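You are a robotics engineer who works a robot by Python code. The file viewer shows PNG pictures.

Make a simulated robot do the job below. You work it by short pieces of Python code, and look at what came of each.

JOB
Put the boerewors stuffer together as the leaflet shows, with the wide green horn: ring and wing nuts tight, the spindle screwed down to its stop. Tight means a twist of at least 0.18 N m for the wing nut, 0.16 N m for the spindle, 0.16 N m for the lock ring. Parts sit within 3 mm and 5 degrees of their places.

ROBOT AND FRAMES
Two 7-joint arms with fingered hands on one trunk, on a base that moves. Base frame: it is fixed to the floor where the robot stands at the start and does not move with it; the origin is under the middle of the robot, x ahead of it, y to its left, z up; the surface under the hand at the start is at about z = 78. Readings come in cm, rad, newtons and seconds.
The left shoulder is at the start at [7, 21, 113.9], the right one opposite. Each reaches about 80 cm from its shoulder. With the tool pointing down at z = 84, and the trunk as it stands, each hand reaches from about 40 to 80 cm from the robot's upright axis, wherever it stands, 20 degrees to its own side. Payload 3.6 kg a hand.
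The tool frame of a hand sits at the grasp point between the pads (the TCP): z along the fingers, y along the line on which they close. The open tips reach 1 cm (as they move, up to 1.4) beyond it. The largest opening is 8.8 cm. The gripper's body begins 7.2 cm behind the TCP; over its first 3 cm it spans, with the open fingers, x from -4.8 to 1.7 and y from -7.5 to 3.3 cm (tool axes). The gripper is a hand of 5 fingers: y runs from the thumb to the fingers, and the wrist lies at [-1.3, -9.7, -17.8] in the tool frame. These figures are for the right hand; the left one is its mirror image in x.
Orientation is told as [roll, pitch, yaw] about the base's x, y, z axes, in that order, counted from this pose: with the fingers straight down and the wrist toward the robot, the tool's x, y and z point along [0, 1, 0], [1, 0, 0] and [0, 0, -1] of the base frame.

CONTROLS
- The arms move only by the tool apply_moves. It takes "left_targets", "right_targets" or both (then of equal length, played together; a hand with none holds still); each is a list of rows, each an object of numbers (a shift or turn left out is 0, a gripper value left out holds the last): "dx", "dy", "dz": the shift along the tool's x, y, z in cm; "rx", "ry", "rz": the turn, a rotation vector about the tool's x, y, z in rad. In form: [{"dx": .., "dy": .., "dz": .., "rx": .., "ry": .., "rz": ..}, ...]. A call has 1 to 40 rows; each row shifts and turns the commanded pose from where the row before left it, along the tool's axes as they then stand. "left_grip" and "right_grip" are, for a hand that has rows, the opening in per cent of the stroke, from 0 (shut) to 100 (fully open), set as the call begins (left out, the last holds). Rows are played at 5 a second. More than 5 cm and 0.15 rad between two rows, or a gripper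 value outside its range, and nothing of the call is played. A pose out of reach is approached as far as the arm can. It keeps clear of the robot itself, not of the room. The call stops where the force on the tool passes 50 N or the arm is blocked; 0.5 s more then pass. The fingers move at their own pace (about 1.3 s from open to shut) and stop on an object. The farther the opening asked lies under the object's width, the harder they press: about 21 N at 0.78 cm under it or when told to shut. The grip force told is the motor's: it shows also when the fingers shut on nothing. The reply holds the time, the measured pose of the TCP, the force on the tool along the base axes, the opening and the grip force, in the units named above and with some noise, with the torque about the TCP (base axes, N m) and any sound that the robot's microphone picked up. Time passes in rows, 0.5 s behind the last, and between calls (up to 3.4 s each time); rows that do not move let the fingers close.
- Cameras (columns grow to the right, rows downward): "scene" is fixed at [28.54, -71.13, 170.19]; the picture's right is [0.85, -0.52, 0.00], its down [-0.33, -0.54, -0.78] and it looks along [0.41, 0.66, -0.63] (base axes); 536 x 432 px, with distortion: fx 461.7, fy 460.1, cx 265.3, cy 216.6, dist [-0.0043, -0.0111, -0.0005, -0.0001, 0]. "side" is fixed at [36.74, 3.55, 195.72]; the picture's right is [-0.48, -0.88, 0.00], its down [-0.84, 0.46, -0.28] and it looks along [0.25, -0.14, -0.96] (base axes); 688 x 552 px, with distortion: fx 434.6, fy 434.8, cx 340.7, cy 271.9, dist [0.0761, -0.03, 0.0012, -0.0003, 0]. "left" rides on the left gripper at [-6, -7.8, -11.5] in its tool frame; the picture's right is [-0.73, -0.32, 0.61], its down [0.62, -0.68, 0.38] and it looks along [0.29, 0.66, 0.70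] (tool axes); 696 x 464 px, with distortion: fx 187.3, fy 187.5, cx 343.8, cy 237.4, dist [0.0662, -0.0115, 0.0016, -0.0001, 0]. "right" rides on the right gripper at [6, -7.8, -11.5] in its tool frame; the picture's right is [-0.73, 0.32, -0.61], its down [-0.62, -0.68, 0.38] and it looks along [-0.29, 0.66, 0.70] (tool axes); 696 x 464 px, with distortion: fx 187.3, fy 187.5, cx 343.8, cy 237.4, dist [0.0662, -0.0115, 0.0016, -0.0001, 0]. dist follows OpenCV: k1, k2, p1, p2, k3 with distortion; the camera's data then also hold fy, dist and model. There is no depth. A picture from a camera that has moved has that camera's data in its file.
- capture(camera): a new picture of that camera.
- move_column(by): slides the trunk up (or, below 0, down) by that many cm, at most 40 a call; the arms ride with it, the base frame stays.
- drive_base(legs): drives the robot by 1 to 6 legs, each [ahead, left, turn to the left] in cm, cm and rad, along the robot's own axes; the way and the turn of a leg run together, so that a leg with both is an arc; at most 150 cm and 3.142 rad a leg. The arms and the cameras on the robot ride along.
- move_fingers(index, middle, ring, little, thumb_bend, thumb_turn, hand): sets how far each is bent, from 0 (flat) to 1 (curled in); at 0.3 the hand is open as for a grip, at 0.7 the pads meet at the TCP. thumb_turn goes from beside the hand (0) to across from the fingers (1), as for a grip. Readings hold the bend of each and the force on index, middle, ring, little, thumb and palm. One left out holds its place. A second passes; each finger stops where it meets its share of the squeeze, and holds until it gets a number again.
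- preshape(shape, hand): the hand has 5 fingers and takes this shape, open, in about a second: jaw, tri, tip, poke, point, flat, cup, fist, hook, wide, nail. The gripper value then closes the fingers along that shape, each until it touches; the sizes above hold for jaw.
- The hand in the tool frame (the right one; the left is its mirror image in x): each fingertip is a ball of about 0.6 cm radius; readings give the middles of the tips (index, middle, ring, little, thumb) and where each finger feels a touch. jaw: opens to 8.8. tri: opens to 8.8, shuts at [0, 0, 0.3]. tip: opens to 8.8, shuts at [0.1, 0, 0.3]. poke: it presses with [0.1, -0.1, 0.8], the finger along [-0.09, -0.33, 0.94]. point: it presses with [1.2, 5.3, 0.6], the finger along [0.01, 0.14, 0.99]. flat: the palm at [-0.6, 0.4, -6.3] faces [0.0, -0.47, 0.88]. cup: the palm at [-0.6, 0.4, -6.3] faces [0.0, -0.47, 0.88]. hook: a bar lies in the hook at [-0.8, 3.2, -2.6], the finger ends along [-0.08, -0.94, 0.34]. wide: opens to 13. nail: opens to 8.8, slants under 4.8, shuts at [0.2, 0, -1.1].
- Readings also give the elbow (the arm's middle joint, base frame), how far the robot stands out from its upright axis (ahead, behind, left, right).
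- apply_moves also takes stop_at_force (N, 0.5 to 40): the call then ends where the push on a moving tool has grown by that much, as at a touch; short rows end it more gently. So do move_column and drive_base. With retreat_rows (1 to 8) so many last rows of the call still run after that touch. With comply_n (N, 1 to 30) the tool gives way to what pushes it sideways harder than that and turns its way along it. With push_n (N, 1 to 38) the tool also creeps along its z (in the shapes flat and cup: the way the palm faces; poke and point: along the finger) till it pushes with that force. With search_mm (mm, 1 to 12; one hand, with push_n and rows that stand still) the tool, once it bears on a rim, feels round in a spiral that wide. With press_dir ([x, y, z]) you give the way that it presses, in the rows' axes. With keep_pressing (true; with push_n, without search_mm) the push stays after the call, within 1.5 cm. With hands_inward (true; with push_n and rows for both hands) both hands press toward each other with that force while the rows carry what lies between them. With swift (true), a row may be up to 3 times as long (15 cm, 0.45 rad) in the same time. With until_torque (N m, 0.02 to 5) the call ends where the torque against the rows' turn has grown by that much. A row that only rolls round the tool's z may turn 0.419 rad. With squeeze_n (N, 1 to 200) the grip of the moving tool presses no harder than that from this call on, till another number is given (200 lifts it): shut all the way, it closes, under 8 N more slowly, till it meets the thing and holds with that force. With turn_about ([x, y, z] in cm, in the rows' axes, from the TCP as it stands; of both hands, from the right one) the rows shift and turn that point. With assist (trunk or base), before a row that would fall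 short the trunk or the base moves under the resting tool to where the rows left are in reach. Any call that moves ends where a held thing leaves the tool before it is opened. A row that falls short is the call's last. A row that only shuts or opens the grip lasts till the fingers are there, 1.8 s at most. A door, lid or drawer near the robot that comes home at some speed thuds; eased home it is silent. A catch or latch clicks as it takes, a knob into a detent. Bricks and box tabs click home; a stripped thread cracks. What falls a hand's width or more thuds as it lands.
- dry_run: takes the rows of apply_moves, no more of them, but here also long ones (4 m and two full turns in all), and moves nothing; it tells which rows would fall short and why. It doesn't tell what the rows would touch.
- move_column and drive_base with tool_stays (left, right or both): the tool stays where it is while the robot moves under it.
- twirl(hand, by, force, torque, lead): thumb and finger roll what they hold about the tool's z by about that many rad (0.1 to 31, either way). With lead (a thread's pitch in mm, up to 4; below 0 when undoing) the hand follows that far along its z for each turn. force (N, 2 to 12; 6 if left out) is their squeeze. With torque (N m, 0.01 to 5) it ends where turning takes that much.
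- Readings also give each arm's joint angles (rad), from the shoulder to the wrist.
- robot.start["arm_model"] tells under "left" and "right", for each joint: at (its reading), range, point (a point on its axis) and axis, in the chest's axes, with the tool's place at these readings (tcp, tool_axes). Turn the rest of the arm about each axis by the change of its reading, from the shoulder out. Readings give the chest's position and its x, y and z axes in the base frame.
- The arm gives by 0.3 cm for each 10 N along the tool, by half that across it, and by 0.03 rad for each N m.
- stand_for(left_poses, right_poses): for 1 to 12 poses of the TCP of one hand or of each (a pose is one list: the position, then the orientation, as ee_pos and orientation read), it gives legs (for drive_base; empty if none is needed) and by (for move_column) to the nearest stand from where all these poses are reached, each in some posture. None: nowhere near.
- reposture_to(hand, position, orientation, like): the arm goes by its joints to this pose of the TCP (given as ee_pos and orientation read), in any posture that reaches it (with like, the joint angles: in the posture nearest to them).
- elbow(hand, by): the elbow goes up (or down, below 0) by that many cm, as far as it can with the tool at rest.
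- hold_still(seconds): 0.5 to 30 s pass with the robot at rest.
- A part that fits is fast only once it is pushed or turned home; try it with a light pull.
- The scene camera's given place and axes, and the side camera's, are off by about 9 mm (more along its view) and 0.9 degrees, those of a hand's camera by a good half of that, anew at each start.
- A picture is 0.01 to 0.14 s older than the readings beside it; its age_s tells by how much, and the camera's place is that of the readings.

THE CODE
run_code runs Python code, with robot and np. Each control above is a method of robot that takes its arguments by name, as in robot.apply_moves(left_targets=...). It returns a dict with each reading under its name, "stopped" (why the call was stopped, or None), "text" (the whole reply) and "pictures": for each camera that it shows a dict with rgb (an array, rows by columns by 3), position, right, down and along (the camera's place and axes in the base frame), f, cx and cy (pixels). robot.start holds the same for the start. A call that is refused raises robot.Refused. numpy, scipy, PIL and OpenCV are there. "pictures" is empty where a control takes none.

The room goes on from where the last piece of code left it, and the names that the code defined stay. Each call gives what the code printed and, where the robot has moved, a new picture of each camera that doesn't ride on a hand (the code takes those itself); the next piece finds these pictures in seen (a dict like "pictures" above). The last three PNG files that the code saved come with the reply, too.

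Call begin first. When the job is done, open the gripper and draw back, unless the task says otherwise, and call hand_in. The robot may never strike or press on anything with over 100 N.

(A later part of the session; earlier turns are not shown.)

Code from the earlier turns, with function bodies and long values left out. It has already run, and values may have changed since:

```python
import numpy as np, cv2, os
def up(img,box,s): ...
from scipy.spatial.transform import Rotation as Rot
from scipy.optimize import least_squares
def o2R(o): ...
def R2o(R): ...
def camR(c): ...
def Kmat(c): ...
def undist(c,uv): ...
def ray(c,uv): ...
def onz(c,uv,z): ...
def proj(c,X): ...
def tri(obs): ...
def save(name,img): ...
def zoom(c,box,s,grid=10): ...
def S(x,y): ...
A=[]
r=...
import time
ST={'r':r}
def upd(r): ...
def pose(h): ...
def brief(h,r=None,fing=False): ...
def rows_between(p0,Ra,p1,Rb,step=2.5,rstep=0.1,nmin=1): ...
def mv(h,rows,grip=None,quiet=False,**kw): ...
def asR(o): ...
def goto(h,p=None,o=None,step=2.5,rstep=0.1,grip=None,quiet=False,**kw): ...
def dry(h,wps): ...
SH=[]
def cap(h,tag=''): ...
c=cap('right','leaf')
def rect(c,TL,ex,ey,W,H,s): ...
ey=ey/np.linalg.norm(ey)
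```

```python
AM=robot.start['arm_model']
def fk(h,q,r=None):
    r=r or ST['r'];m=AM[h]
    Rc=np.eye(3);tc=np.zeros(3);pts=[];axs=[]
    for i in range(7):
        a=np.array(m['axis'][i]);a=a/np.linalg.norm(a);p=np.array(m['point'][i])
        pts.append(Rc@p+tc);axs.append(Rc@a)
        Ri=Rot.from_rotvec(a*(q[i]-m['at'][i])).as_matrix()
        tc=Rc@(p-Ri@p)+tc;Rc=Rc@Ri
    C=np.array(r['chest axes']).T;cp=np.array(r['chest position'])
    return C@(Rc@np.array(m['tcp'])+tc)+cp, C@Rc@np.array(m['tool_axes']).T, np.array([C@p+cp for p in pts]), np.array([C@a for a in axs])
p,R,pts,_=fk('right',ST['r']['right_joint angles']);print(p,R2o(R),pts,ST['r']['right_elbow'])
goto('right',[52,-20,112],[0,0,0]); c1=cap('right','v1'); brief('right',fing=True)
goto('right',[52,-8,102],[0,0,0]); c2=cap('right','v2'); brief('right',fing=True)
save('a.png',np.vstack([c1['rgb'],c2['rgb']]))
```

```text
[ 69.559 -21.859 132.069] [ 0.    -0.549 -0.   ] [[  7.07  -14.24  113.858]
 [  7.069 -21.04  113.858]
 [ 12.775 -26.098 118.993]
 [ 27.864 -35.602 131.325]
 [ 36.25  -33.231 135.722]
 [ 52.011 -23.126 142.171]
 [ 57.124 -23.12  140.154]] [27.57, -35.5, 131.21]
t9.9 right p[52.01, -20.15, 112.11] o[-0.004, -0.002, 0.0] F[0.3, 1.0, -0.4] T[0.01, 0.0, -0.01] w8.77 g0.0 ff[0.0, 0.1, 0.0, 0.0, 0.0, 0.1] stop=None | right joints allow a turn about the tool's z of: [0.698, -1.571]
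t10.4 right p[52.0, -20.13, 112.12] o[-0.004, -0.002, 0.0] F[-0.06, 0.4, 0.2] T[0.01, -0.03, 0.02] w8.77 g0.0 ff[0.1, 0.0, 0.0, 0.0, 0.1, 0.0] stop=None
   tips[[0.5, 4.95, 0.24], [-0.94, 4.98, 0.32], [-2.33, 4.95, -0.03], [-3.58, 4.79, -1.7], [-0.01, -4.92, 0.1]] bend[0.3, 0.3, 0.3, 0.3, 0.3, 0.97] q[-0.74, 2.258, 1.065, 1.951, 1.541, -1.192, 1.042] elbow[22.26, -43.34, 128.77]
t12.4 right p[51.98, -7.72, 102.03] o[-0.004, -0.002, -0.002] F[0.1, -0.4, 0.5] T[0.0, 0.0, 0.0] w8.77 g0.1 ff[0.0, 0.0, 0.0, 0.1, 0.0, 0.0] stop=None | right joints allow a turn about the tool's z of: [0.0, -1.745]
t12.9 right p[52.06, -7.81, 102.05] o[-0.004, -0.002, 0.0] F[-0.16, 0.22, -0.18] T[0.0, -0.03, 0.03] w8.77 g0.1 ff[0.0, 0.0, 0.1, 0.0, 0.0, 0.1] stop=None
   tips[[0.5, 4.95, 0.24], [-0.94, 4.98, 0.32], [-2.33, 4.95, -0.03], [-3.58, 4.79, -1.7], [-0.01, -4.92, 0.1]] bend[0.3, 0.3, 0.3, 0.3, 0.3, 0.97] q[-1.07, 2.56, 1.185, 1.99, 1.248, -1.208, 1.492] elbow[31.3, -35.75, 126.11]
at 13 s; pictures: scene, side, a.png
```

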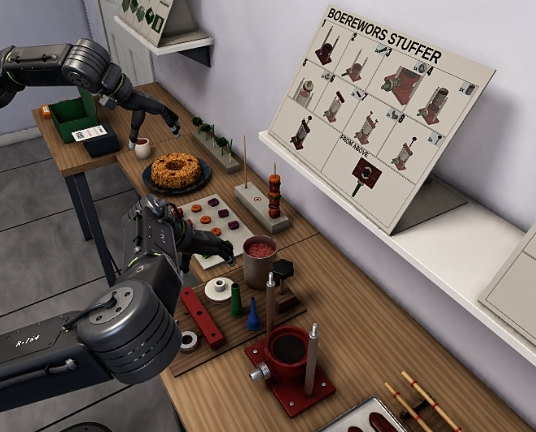

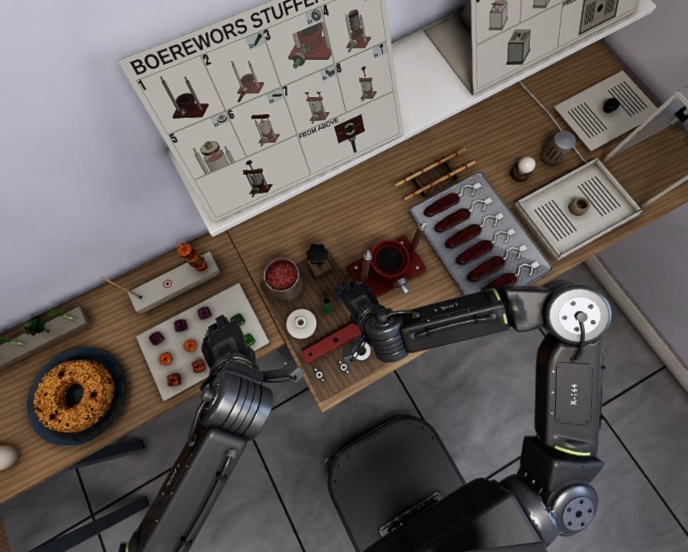

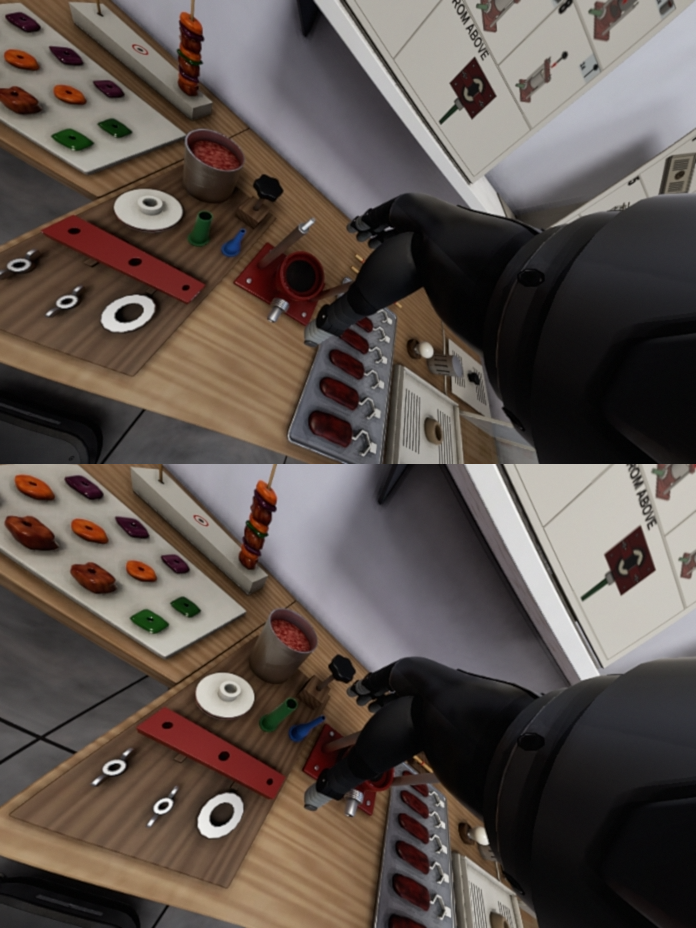

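```python
def ik(h,p,R,q0,wm=0.02,r=None):
    rg=np.array(AM[h]['range']);mid=rg.mean(1);hw=(rg[:,1]-rg[:,0])/2
    def f(q):
        pp,RR,_,_=fk(h,q,r)
        return np.r_[(pp-p),20*Rot.from_matrix(RR@R.T).as_rotvec(),wm*5*((q-mid)/hw)**3]
    q0=np.clip(q0,rg[:,0]+1e-3,rg[:,1]-1e-3)
    s=least_squares(f,q0,bounds=(rg[:,0],rg[:,1]),max_nfev=80)
    q=s.x;err=np.linalg.norm(s.fun[:6]);marg=np.minimum(q-rg[:,0],rg[:,1]-q)
    return q,err,marg
def iks(h,p,o,n=10,show=True,r=None):
    rg=np.array(AM[h]['range']);rs=np.random.RandomState(0);out=[]
    for i in range(n):
        q,e,m=ik(h,np.array(p,float),asR(o),rs.uniform(rg[:,0],rg[:,1])*0.8,r=r)
        if e<0.3 and not any(np.abs(q-x[0]).max()<0.3 for x in out): out.append((q,m.min(),fk(h,q,r)[2][3],m.argmin()+1))
    out.sort(key=lambda x:-x[1])
    if show:
        print(h,p,np.round(R2o(asR(o)),2))
        for x in out[:4]: print('   q',x[0].round(2),'marg %.2f j%d'%(x[1],x[3]),'elbow',x[2].round(0))
    return out
t0=time.time()
Rins=np.array([[-.707,0,-.707],[0,1,0],[.707,0,-.707]]).T
for p,o in [([52,-8,102],[0,0,0]),([52,-8,102],[0,0,1.0]),([46,5,82],[0,0,0]),([46,5,82],[0,0,1.0]),([70,2,90],[0,0,0]),([70,2,90],[0,0,1]),([62,-25,105],[0,0,0]),([62,-25,105],[0,0,1]),([50,-25,85.4],Rins),([60,-5,88],[0.785,0,0])]:
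    iks('right',p,o)
print(time.time()-t0)
```

```text
right [52, -8, 102] [0. 0. 0.]
   q [ 2.18  0.54 -2.1   1.98 -1.84  1.09 -1.62] marg 0.32 j6 elbow [ 31. -35. 129.]
   q [ 2.16  0.55 -2.07  1.98  1.29 -1.11  1.51] marg 0.30 j6 elbow [ 31. -35. 128.]
   q [-1.05  2.57  1.15  1.98  1.26 -1.18  1.49] marg 0.00 j2 elbow [ 31. -36. 126.]
right [52, -8, 102] [0. 0. 1.]
   q [ 1.77  0.78 -1.64  1.82  1.69 -0.96  0.05] marg 0.46 j6 elbow [ 31. -40. 118.]
   q [ 2.29  0.59 -2.35  1.82 -0.9   0.53  2.93] marg 0.08 j7 elbow [ 29. -36. 130.]
right [46, 5, 82] [0. 0. 0.]
   q [ 1.76  0.01 -2.23  1.84 -2.25  1.14 -1.  ] marg 0.27 j6 elbow [ 38. -19. 118.]
   q [ 1.7   0.06 -2.17  1.84  0.86 -1.2   2.08] marg 0.21 j6 elbow [ 38. -20. 116.]
right [46, 5, 82] [0. 0. 1.]
   q [ 1.49  0.4  -1.93  1.82 -2.2   0.67 -2.4 ] marg 0.61 j7 elbow [ 36. -30. 110.]
   q [ 1.23  0.45 -1.62  1.82  0.91 -0.87  0.53] marg 0.54 j6 elbow [ 34. -32. 104.]
right [70, 2, 90] [0. 0. 0.]
   q [ 1.48 -0.03 -1.64  0.74  1.05 -1.02  0.94] marg 0.37 j2 elbow [ 37. -17. 111.]
   q [ 1.56 -0.04 -1.84  0.74 -1.92  0.95 -2.16] marg 0.36 j2 elbow [ 38. -17. 113.]
   q [ 1.32 -0.05 -1.2   0.74  0.67 -1.16  0.81] marg 0.26 j6 elbow [ 37. -17. 107.]
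right [70, 2, 90] [0. 0. 1.]
right [62, -25, 105] [0. 0. 0.]
   q [ 2.    0.85 -1.92  1.57 -1.73  1.07 -2.35] marg 0.35 j6 elbow [ 28. -42. 122.]
   q [ 1.96  0.86 -1.86  1.57  1.39 -1.09  0.78] marg 0.32 j6 elbow [ 28. -42. 122.]
   q [-0.87  2.42  0.79  1.57 -1.51  0.83 -2.34] marg 0.15 j2 elbow [ 27. -40. 128.]
   q [ 2.36 -0.37  2.52  1.57  1.36  0.69  2.11] marg 0.03 j2 elbow [ 29. -11. 133.]
right [62, -25, 105] [0. 0. 1.]
   q [ 1.93  0.79 -1.91  1.17 -0.88  1.1   2.38] marg 0.31 j6 elbow [ 29. -41. 121.]
   q [ 1.8   0.81 -1.67  1.17  2.09 -1.18 -0.7 ] marg 0.24 j6 elbow [ 30. -41. 119.]
   q [ 2.2  -0.1   2.5   1.17 -1.87 -1.3  -1.78] marg 0.07 j3 elbow [ 33. -20. 130.]
   q [ 2.21 -0.08  2.52  1.17  1.24  1.29  1.37] marg 0.04 j3 elbow [ 33. -20. 130.]
right [50, -25, 85.4] [-0.79  0.    1.57]
   q [ 0.09  0.97 -0.23  2.    1.36 -0.81 -1.5 ] marg 0.52 j4 elbow [ 11. -46.  96.]
   q [ 0.36  1.23 -0.67  2.    1.49 -0.51 -1.43] marg 0.52 j4 elbow [ 13. -49. 103.]
   q [ 0.41  1.25 -0.74  2.   -1.64  0.48  1.72] marg 0.52 j4 elbow [ 14. -50. 104.]
right [60, -5, 88] [0.79 0.   0.  ]
   q [ 1.14  0.72 -1.41  1.61  1.01 -0.5   1.3 ] marg 0.90 j4 elbow [ 30. -39. 104.]
   q [ 1.13  0.72 -1.39  1.61 -2.13  0.51 -1.85] marg 0.73 j5 elbow [ 30. -39. 104.]
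   q [ 0.89  0.65 -1.04  1.61  0.99 -0.68  1.1 ] marg 0.73 j6 elbow [ 28. -38.  99.]
   q [ 0.84  0.62 -0.97  1.61 -2.17  0.72 -2.09] marg 0.69 j6 elbow [ 28. -37.  98.]
37.53826689720154
at 13 s; pictures: none, as the robot has not moved
```

```python
goto('right',[48,-10,112],[0,0,0])
goto('right',[48,-32,110],[0.2,0,0.3]); brief('right',fing=True)
upd(robot.elbow(hand='right',by=-14)); brief('right',fing=True)
c3=cap('right','v3'); save('a.png',c3['rgb'])
```

```text
t14.4 right p[48.04, -10.08, 111.95] o[0.005, 0.0, 0.001] F[0.6, 0.3, 0.5] T[-0.02, 0.0, 0.0] w8.77 g0.1 ff[0.0, 0.0, 0.1, 0.1, 0.0, 0.1] stop=None | right joints allow a turn about the tool's z of: [0.175, -1.92]
t16.7 right p[47.99, -32.05, 109.92] o[0.202, 0.005, 0.302] F[-0.2, 0.2, 0.0] T[-0.03, -0.01, 0.01] w8.77 g0.0 ff[0.0, 0.1, 0.1, 0.0, 0.0, 0.0] stop=None | right joints allow a turn about the tool's z of: [1.571, -1.047]
t16.7 right p[47.99, -32.05, 109.92] o[0.202, 0.005, 0.302] F[-0.2, 0.2, 0.0] T[-0.03, -0.01, 0.01] w8.77 g0.0 ff[0.0, 0.1, 0.1, 0.0, 0.0, 0.0] stop=None | right joints allow a turn about the tool's z of: [1.571, -1.047]
   tips[[0.5, 4.95, 0.24], [-0.94, 4.98, 0.32], [-2.33, 4.95, -0.03], [-3.58, 4.79, -1.7], [-0.01, -4.92, 0.1]] bend[0.3, 0.3, 0.3, 0.3, 0.3, 0.97] q[-0.784, 1.772, 1.119, 1.881, 1.847, -1.162, 0.271] elbow[14.01, -50.64, 119.01]
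t17.6 right p[48.01, -32.03, 109.96] o[0.205, 0.003, 0.302] F[0.3, 0.7, 0.1] T[-0.01, 0.01, 0.01] w8.77 g0.0 ff[0.0, 0.0, 0.1, 0.0, 0.0, 0.0] stop=None | right hand out of reach, approached as far as the arm can: row 1
   tips[[0.5, 4.95, 0.24], [-0.94, 4.98, 0.32], [-2.33, 4.95, -0.03], [-3.58, 4.79, -1.7], [-0.01, -4.92, 0.1]] bend[0.3, 0.3, 0.3, 0.3, 0.3, 0.97] q[-1.101, 1.752, 1.475, 1.883, 1.796, -1.22, 0.288] elbow[14.74, -50.92, 117.49]
at 18 s; pictures: scene, side, a.png
```

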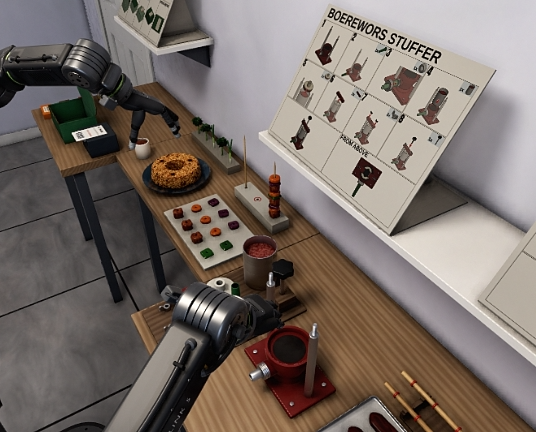

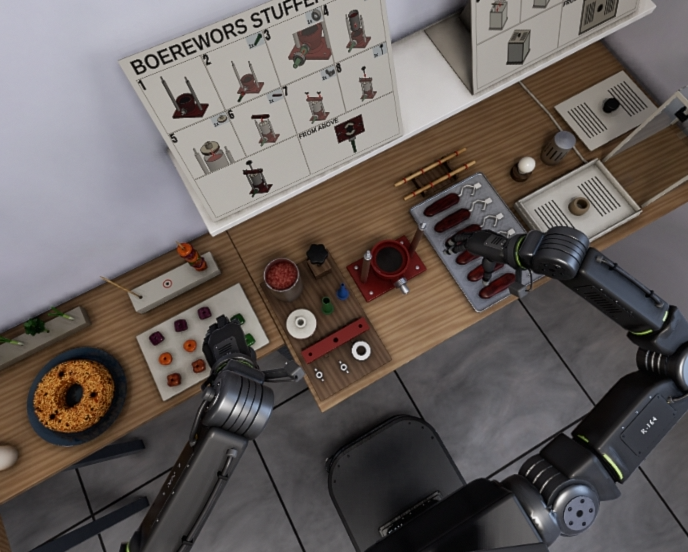

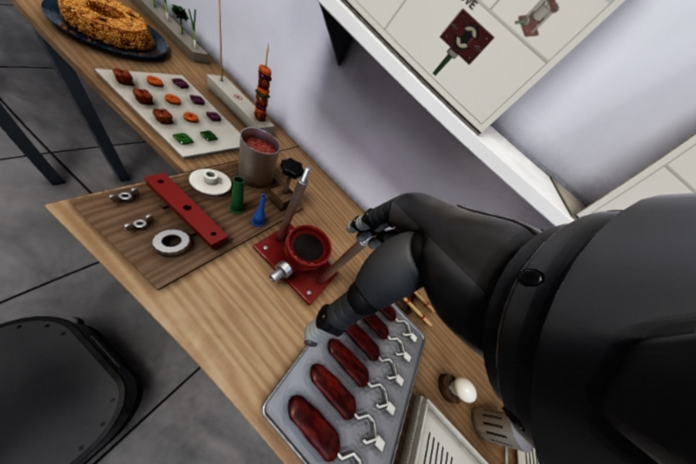

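```python
pt=[48,-30,110];ot=[0.2,0,0.3]
q,e,m=ik('right',np.array(pt,float),o2R(ot),np.array([1.6,1.2,-1.5,1.88,1.8,-1.1,0.3]));print(q,e,m)
qa=np.array(ST['r']['right_joint angles'])
for s in np.linspace(0,1,6): 
    p,R,pts,_=fk('right',qa+(q-qa)*s);print(p,pts[3])
upd(robot.reposture_to(hand='right',position=pt,orientation=ot,like=[float(v) for v in q])); brief('right',fing=True)
```

```text
[ 2.     1.352 -1.629  1.912  1.763 -1.206  0.359] 0.0005548679993573512 [0.967 1.214 0.936 0.601 1.099 0.207 2.643]
[ 47.629 -32.08  110.058] [ 14.561 -50.763 117.531]
[ 46.141 -36.573 110.342] [ 11.102 -51.41  117.784]
[ 45.355 -38.097 109.227] [  9.585 -51.766 115.687]
[ 46.066 -35.958 108.189] [ 10.918 -51.669 113.736]
[ 47.331 -32.122 108.488] [ 13.824 -51.151 114.241]
[ 48. -30. 110.] [ 15.673 -50.425 117.785]
t22.6 right p[48.01, -30.05, 110.08] o[0.199, 0.001, 0.3] F[-0.3, 1.1, -0.4] T[0.0, 0.01, 0.02] w8.77 g0.1 ff[0.1, 0.0, 0.0, 0.0, 0.1, 0.0] stop=None
   tips[[0.5, 4.95, 0.24], [-0.94, 4.98, 0.32], [-2.33, 4.95, -0.03], [-3.58, 4.79, -1.7], [-0.01, -4.92, 0.1]] bend[0.3, 0.3, 0.3, 0.3, 0.3, 0.97] q[-1.175, 1.787, 1.573, 1.915, 1.765, -1.23, 0.363] elbow[15.58, -50.14, 116.99]
at 23 s; pictures: scene, side
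```

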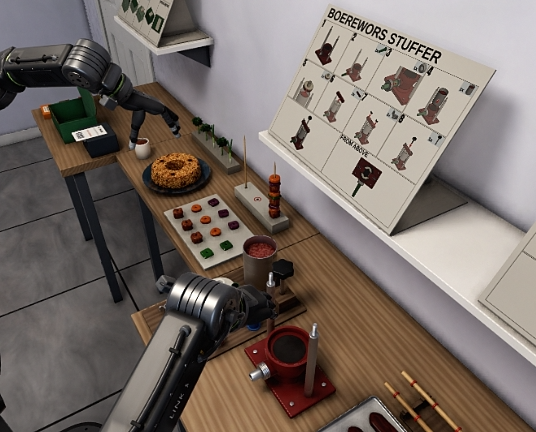

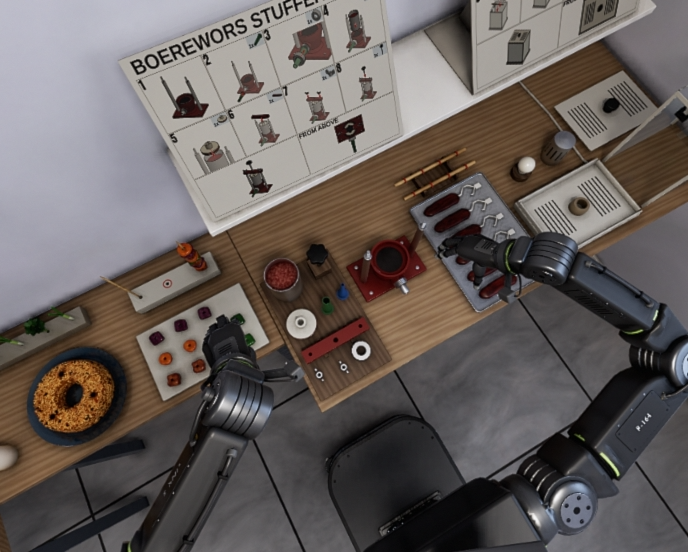

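```python
pt=[44,-28,104];ot=[0.6,0,0.3]
q,e,m=ik('right',np.array(pt,float),o2R(ot),np.array([0.5,1.1,-0.7,1.88,1.8,-1.1,0.3]));print(q,e,m)
qa=np.array(ST['r']['right_joint angles'])
for s in np.linspace(0,1,6): 
    p,R,pts,_=fk('right',qa+(q-qa)*s);print(p,pts[3])
upd(robot.reposture_to(hand='right',position=pt,orientation=ot,like=[float(v) for v in q])); brief('right',fing=True)
```

```text
[ 1.067  1.528 -0.908  1.993  2.05  -0.979  0.266] 0.00023255506960683328 [1.9   1.038 1.657 0.52  0.813 0.435 2.736]
[ 47.687 -29.96  110.232] [ 15.636 -50.458 117.195]
[ 46.41  -32.183 109.595] [ 12.988 -50.965 118.277]
[ 45.154 -33.649 108.307] [ 10.664 -51.425 117.718]
[ 44.331 -33.402 106.628] [  9.447 -51.727 116.111]
[ 44.047 -31.298 105.071] [  9.641 -51.806 114.362]
[ 44. -28. 104.] [ 10.981 -51.669 113.369]
t25.8 right p[43.85, -28.11, 103.97] o[0.6, 0.0, 0.295] F[-0.1, 0.2, -0.8] T[0.01, 0.04, 0.01] w8.77 g0.0 ff[0.0, 0.1, 0.1, 0.1, 0.0, 0.1] stop=None
   tips[[0.5, 4.95, 0.24], [-0.94, 4.98, 0.32], [-2.33, 4.95, -0.03], [-3.58, 4.79, -1.7], [-0.01, -4.92, 0.1]] bend[0.3, 0.3, 0.3, 0.3, 0.3, 0.97] q[0.707, 1.534, -0.557, 2.007, 2.039, -0.97, 0.267] elbow[10.6, -51.5, 113.71]
at 26 s; pictures: scene, side
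```

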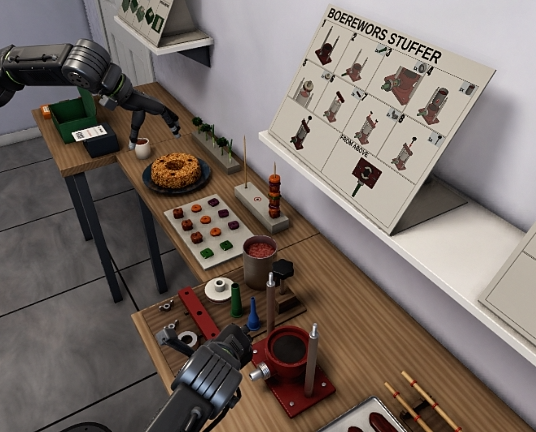

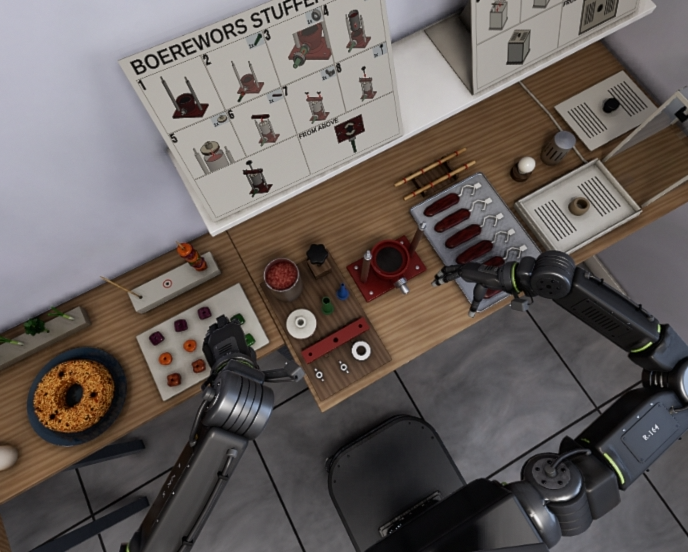

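```python
goto('left',[50,26,118],[0,0,0])
views=[([46,-25,95],[0.6,0,0.3]),([46,-25,92],[0.1,0,0]),([48,-30,93],[0,0,0.9]),([46,-14,94],[0.5,0,0]),([47,-5,95],[0,0,0]),([50,-5,98],[0,0,0.9])]
cs=[]
for p,o in views:
    r=goto('right',p,o,quiet=True)
    if r['stopped']: brief('right');break
    cs.append(cap('right','cal')); brief('right'); print(ST['r']['right_joint angles'])
save('a.png',np.vstack([np.hstack([cs[i]['rgb'],cs[i+1]['rgb']]) for i in range(0,len(cs)-1,2)]))
```

```text
t28.3 left p[49.89, 26.09, 118.16] o[0.001, 0.002, 0.001] F[0.8, 0.1, -0.5] T[-0.06, -0.02, 0.0] w8.76 g0.0 ff[0.0, 0.0, 0.0, 0.1, 0.0, 0.0] stop=None | left joints allow a turn about the tool's z of: [1.396, -0.873]
t30.1 right p[46.02, -25.18, 94.91] o[0.601, 0.001, 0.304] F[-0.07, 0.12, -0.17] T[0.01, 0.0, 0.05] w8.77 g0.1 ff[0.1, 0.0, 0.1, 0.1, 0.1, 0.0] stop=None
[0.595, 1.377, -0.66, 1.984, 1.831, -0.824, 0.262]
t32.2 right p[45.99, -24.78, 92.07] o[0.1, -0.005, -0.004] F[-0.22, 0.4, 0.29] T[-0.01, -0.01, -0.01] w8.77 g0.2 ff[0.0, 0.0, 0.0, 0.0, 0.0, 0.0] stop=None
[0.71, 1.239, -0.778, 2.29, 0.874, -1.25, 1.012]
t35.2 right p[48.01, -30.14, 92.94] o[0.001, 0.005, 0.909] F[0.16, 0.2, 0.1] T[0.02, 0.05, -0.01] w8.77 g0.1 ff[0.1, 0.0, 0.1, 0.1, 0.0, 0.0] stop=None
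[0.77, 1.276, -0.728, 1.88, 1.658, -1.107, -0.456]
t38.5 right p[45.97, -13.86, 94.27] o[0.507, 0.002, -0.005] F[-0.05, -0.16, 0.21] T[-0.01, -0.01, 0.03] w8.77 g0.1 ff[0.0, 0.0, 0.1, 0.1, 0.1, 0.1] stop=None
[0.726, 1.07, -0.791, 2.307, 0.915, -1.108, 1.272]
t41.0 right p[47.16, -5.02, 94.74] o[-0.004, 0.001, -0.001] F[-0.33, -0.05, -0.16] T[0.0, 0.0, 0.0] w8.77 g0.1 ff[0.1, 0.0, 0.0, 0.1, 0.0, 0.0] stop=None
[1.738, 0.557, -1.799, 2.15, 0.958, -1.422, 1.689]
t44.0 right p[49.93, -5.01, 98.07] o[-0.002, -0.002, 0.901] F[-0.14, 0.68, -0.28] T[0.01, -0.02, 0.01] w8.77 g0.2 ff[0.0, 0.0, 0.1, 0.0, 0.0, 0.0] stop=None
[1.806, 0.728, -1.806, 1.953, 1.461, -0.822, 0.405]
at 44 s; pictures: scene, side, a.png
```

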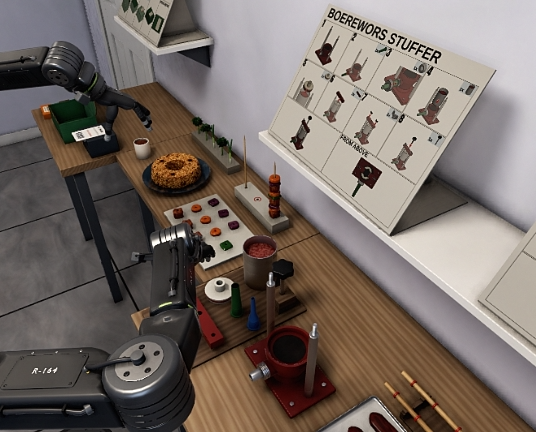

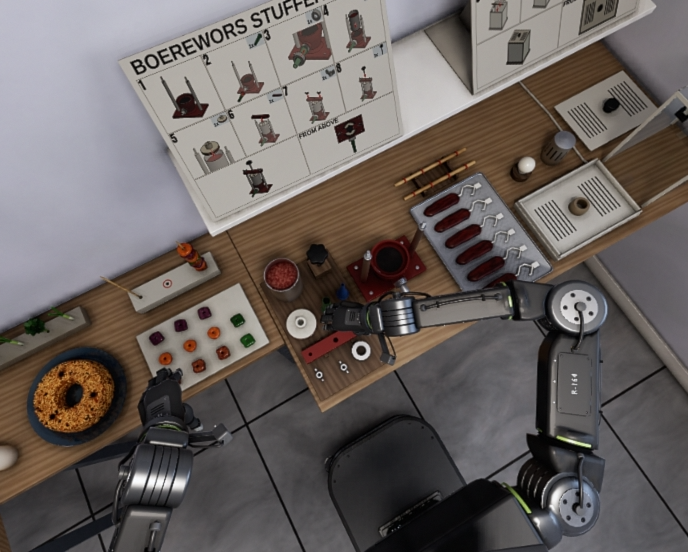

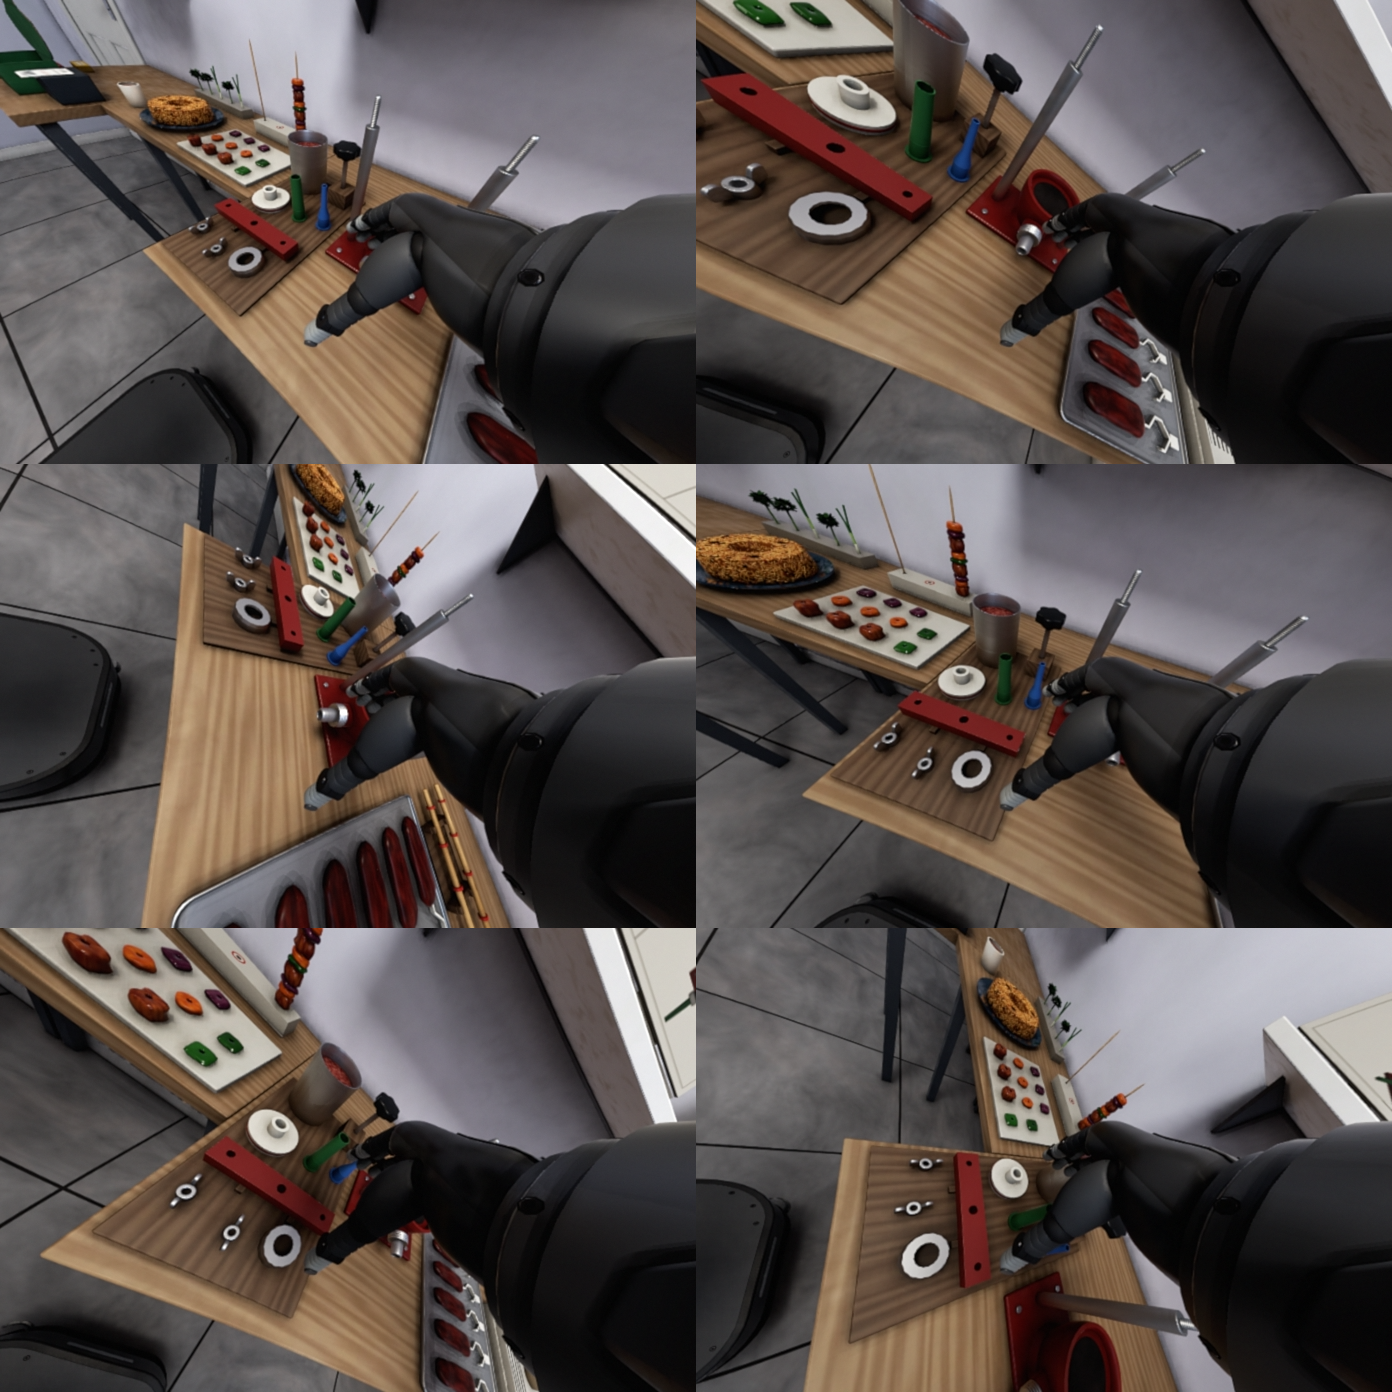

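```python
views=[([58,-6,104],[0,0,0.9]),([62,-8,110],[0.0,0.0,0.2]),([64,-20,111],[0.2,0,0.5]),([64,-34,111],[0.1,0.0,0.9]),([58,-36,111],[0,0,0.0]),([50,-34,98],[0,0,0.0]),([48,-32,89],[0,0,0.0]),([48,-32,89],[0.0,-0.4,0.5])]
cs=[]
for p,o in views:
    r=goto('right',p,o,quiet=True)
    if r['stopped']: brief('right');break
    cs.append(cap('right','cal')); brief('right'); print(ST['r']['right_joint angles'])
save('a.png',np.vstack([np.hstack([cs[i]['rgb'],cs[i+1]['rgb']]) for i in range(0,len(cs)-1,2)]))
```

```text
t46.7 right p[57.89, -5.98, 104.13] o[0.0, 0.0, 0.901] F[-0.3, -0.07, 0.05] T[-0.03, -0.02, -0.01] w8.77 g0.0 ff[0.0, 0.0, 0.0, 0.0, 0.1, 0.0] stop=None
[1.81, 0.613, -1.679, 1.557, 1.737, -0.956, 0.045]
t49.2 right p[62.19, -8.1, 109.97] o[-0.002, 0.0, 0.201] F[0.21, 0.28, 0.25] T[0.0, 0.02, 0.0] w8.77 g0.1 ff[0.0, 0.0, 0.0, 0.1, 0.0, 0.0] stop=None
[2.046, 0.482, -1.847, 1.454, 1.527, -1.108, 0.824]
t51.3 right p[63.97, -19.98, 110.77] o[0.203, 0.0, 0.496] F[-0.2, -0.21, 0.23] T[0.01, -0.01, 0.02] w8.77 g0.1 ff[0.0, 0.0, 0.0, 0.0, 0.1, 0.0] stop=None
[1.883, 0.724, -1.639, 1.183, 1.93, -1.14, 0.019]
t54.4 right p[63.83, -33.19, 111.14] o[0.108, -0.003, 0.879] F[0.13, -0.1, -0.32] T[-0.03, 0.0, 0.02] w8.77 g0.1 ff[0.1, 0.1, 0.0, 0.0, 0.0, 0.0] stop=None
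[2.044, 0.613, -2.271, 0.606, 2.716, -1.388, -0.99]
t58.0 right p[58.02, -36.05, 110.92] o[-0.005, 0.001, -0.003] F[-0.03, 0.04, -0.16] T[0.01, 0.0, -0.01] w8.77 g0.1 ff[0.0, 0.0, 0.0, 0.0, 0.0, 0.0] stop=None
[2.309, 1.059, -2.119, 1.56, 1.621, -1.103, 0.476]
t60.4 right p[49.91, -34.19, 97.98] o[0.003, -0.005, 0.005] F[0.0, -0.05, 0.2] T[-0.01, 0.0, 0.01] w8.77 g0.1 ff[0.0, 0.1, 0.0, 0.0, 0.0, 0.0] stop=None
[2.143, 1.372, -2.14, 2.049, 1.223, -1.009, 0.778]
t62.1 right p[48.1, -31.92, 89.06] o[-0.004, 0.0, -0.003] F[-0.14, -0.19, 0.19] T[0.02, -0.01, 0.03] w8.77 g0.0 ff[0.1, 0.0, 0.0, 0.0, 0.0, 0.0] stop=None
[1.92, 1.346, -2.199, 2.129, 0.901, -0.881, 1.058]
t64.5 right p[48.11, -32.09, 88.91] o[0.003, -0.394, 0.501] F[-0.19, 0.13, -0.11] T[0.02, -0.01, 0.0] w8.77 g0.1 ff[0.0, 0.0, 0.0, 0.1, 0.0, 0.1] stop=None
[1.843, 1.567, -2.257, 2.053, 1.272, -0.164, 0.11]
at 64 s; pictures: scene, side, a.png
```

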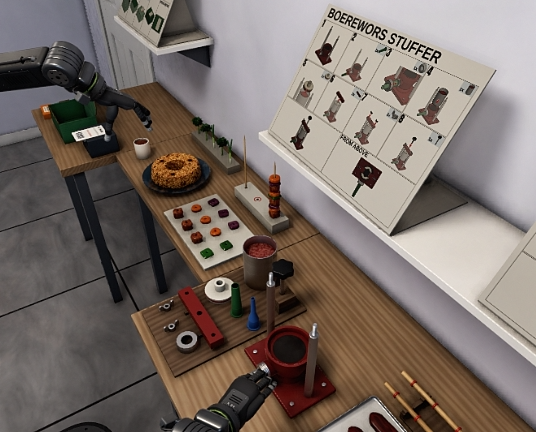

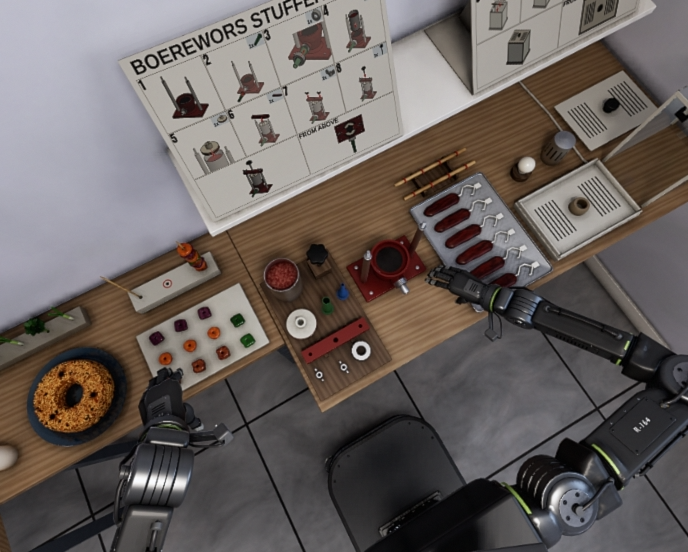

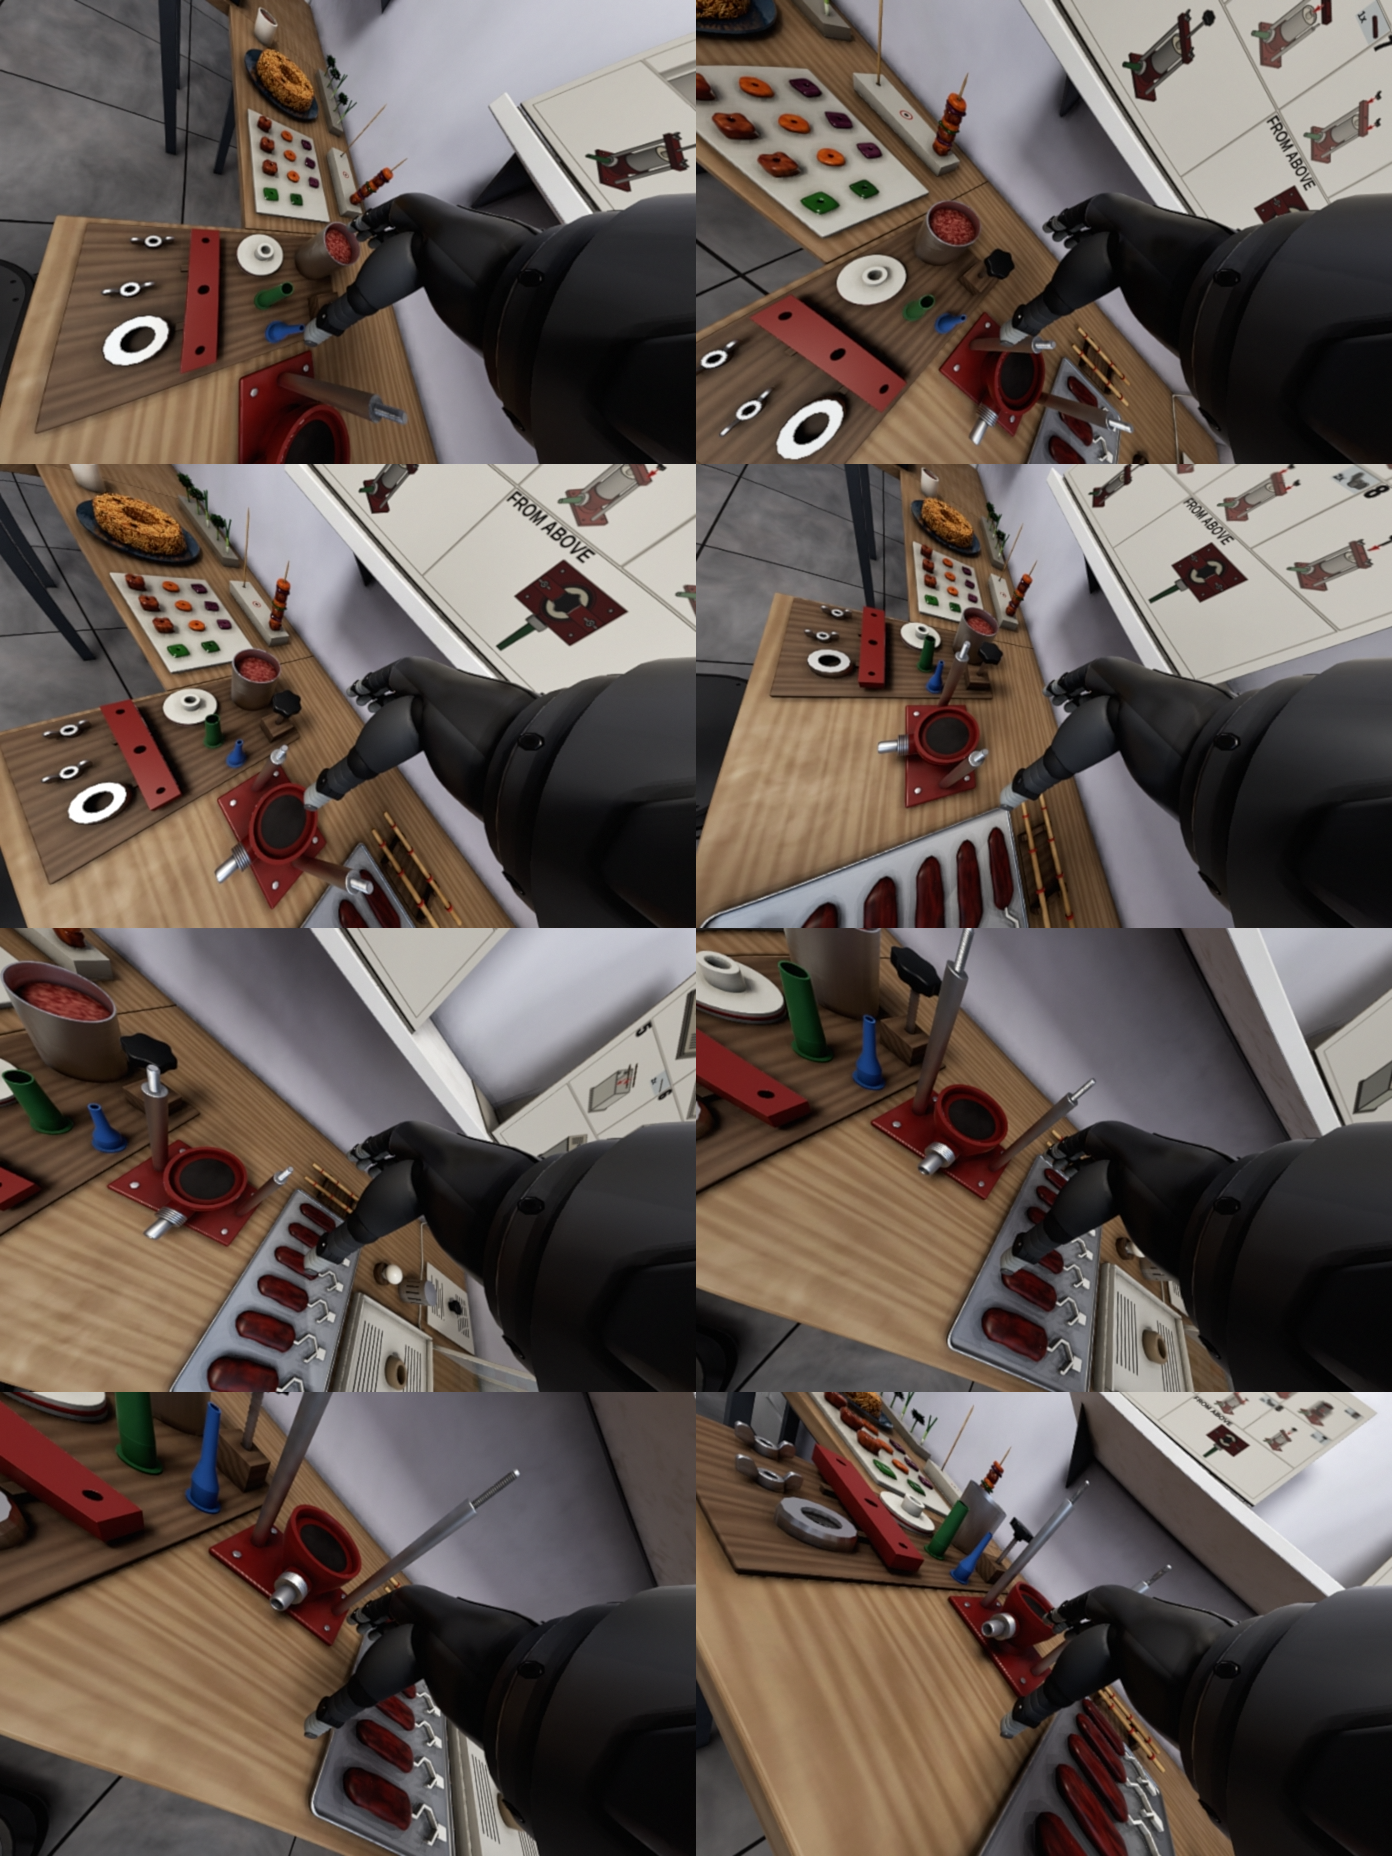

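```python
goto('right',[44,-40,102],[0.2,0,0.4])
views=[([50,14,106],[0,0,0]),([50,10,98],[-0.4,0,-0.3]),([50,6,100],[0,0,-0.9]),([48,-6,98],[-0.3,0,-0.6]),([46,-10,95],[-0.1,0,-0.5]),([60,0,108],[-0.1,0,-0.4])]
cs=[]
for p,o in views:
    p0,Ra=pose('left')
    d=robot.dry_run(left_targets=rows_between(p0,Ra,np.array(p,float),o2R(o),12,0.4))['text'].split('\n')[0]
    print(p,o,d)
    if 'short' in d: continue
    r=goto('left',p,o,quiet=True)
    if r['stopped']: brief('left');break
    cs.append(cap('left','cal')); brief('left'); print(ST['r']['left_joint angles'])
if len(cs)%2: cs.append(cs[-1])
save('a.png',np.vstack([np.hstack([cs[i]['rgb'],cs[i+1]['rgb']]) for i in range(0,len(cs)-1,2)]))
```

```text
t66.5 right p[43.79, -39.89, 101.92] o[0.2, -0.001, 0.401] F[0.7, 0.4, -0.5] T[0.01, 0.0, 0.01] w8.77 g0.1 ff[0.1, 0.0, 0.1, 0.1, 0.0, 0.0] stop=None | right joints allow a turn about the tool's z of: [0.873, -0.698]
[50, 14, 106] [0, 0, 0] every row is in reach
t69.0 left p[50.03, 14.08, 106.01] o[0.0, -0.002, 0.001] F[0.0, 0.02, 0.39] T[0.02, 0.02, 0.03] w8.76 g0.0 ff[0.1, 0.0, 0.0, 0.0, 0.0, 0.0] stop=None
[2.36, 0.74, -2.155, 2.093, 1.405, -1.096, 1.363]
[50, 10, 98] [-0.4, 0, -0.3] every row is in reach
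t70.9 left p[50.08, 9.91, 98.24] o[-0.404, -0.005, -0.302] F[0.01, -0.03, -0.1] T[0.01, -0.01, 0.01] w8.76 g0.0 ff[0.0, 0.1, 0.0, 0.0, 0.1, 0.0] stop=None
[2.051, 0.899, -2.145, 2.054, 1.412, -0.569, 1.096]
[50, 6, 100] [0, 0, -0.9] every row is in reach
t73.4 left p[49.99, 5.97, 99.93] o[0.0, 0.006, -0.905] F[-0.33, 0.17, 0.19] T[-0.04, 0.0, 0.03] w8.76 g0.1 ff[0.0, 0.1, 0.0, 0.1, 0.0, 0.0] stop=None
[2.073, 0.691, -2.063, 1.944, 1.676, -0.677, 0.328]
[48, -6, 98] [-0.3, 0, -0.6] every row is in reach
t75.5 left p[48.01, -6.11, 97.92] o[-0.297, -0.001, -0.599] F[0.21, 0.17, 0.56] T[0.0, 0.02, 0.01] w8.76 g0.0 ff[0.1, 0.0, 0.0, 0.0, 0.0, 0.0] stop=None
[2.004, 0.403, -2.051, 1.89, 1.431, -0.553, 1.134]
[46, -10, 95] [-0.1, 0, -0.5] every row is in reach
t77.1 left p[45.99, -9.88, 95.04] o[-0.101, -0.002, -0.496] F[0.27, -0.2, 0.16] T[0.0, -0.01, 0.02] w8.76 g0.1 ff[0.0, 0.0, 0.1, 0.1, 0.0, 0.0] stop=None
[1.974, 0.185, -2.018, 1.904, 1.133, -0.831, 1.525]
[60, 0, 108] [-0.1, 0, -0.4] every row is in reach
t79.9 left p[60.14, -0.04, 108.1] o[-0.099, 0.002, -0.403] F[-0.14, -0.2, 0.21] T[0.0, -0.01, -0.02] w8.76 g0.0 ff[0.1, 0.1, 0.1, 0.0, 0.0, 0.1] stop=None
[2.04, 0.368, -1.89, 1.442, 1.686, -0.927, 0.738]
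at 80 s; pictures: scene, side, a.png
```

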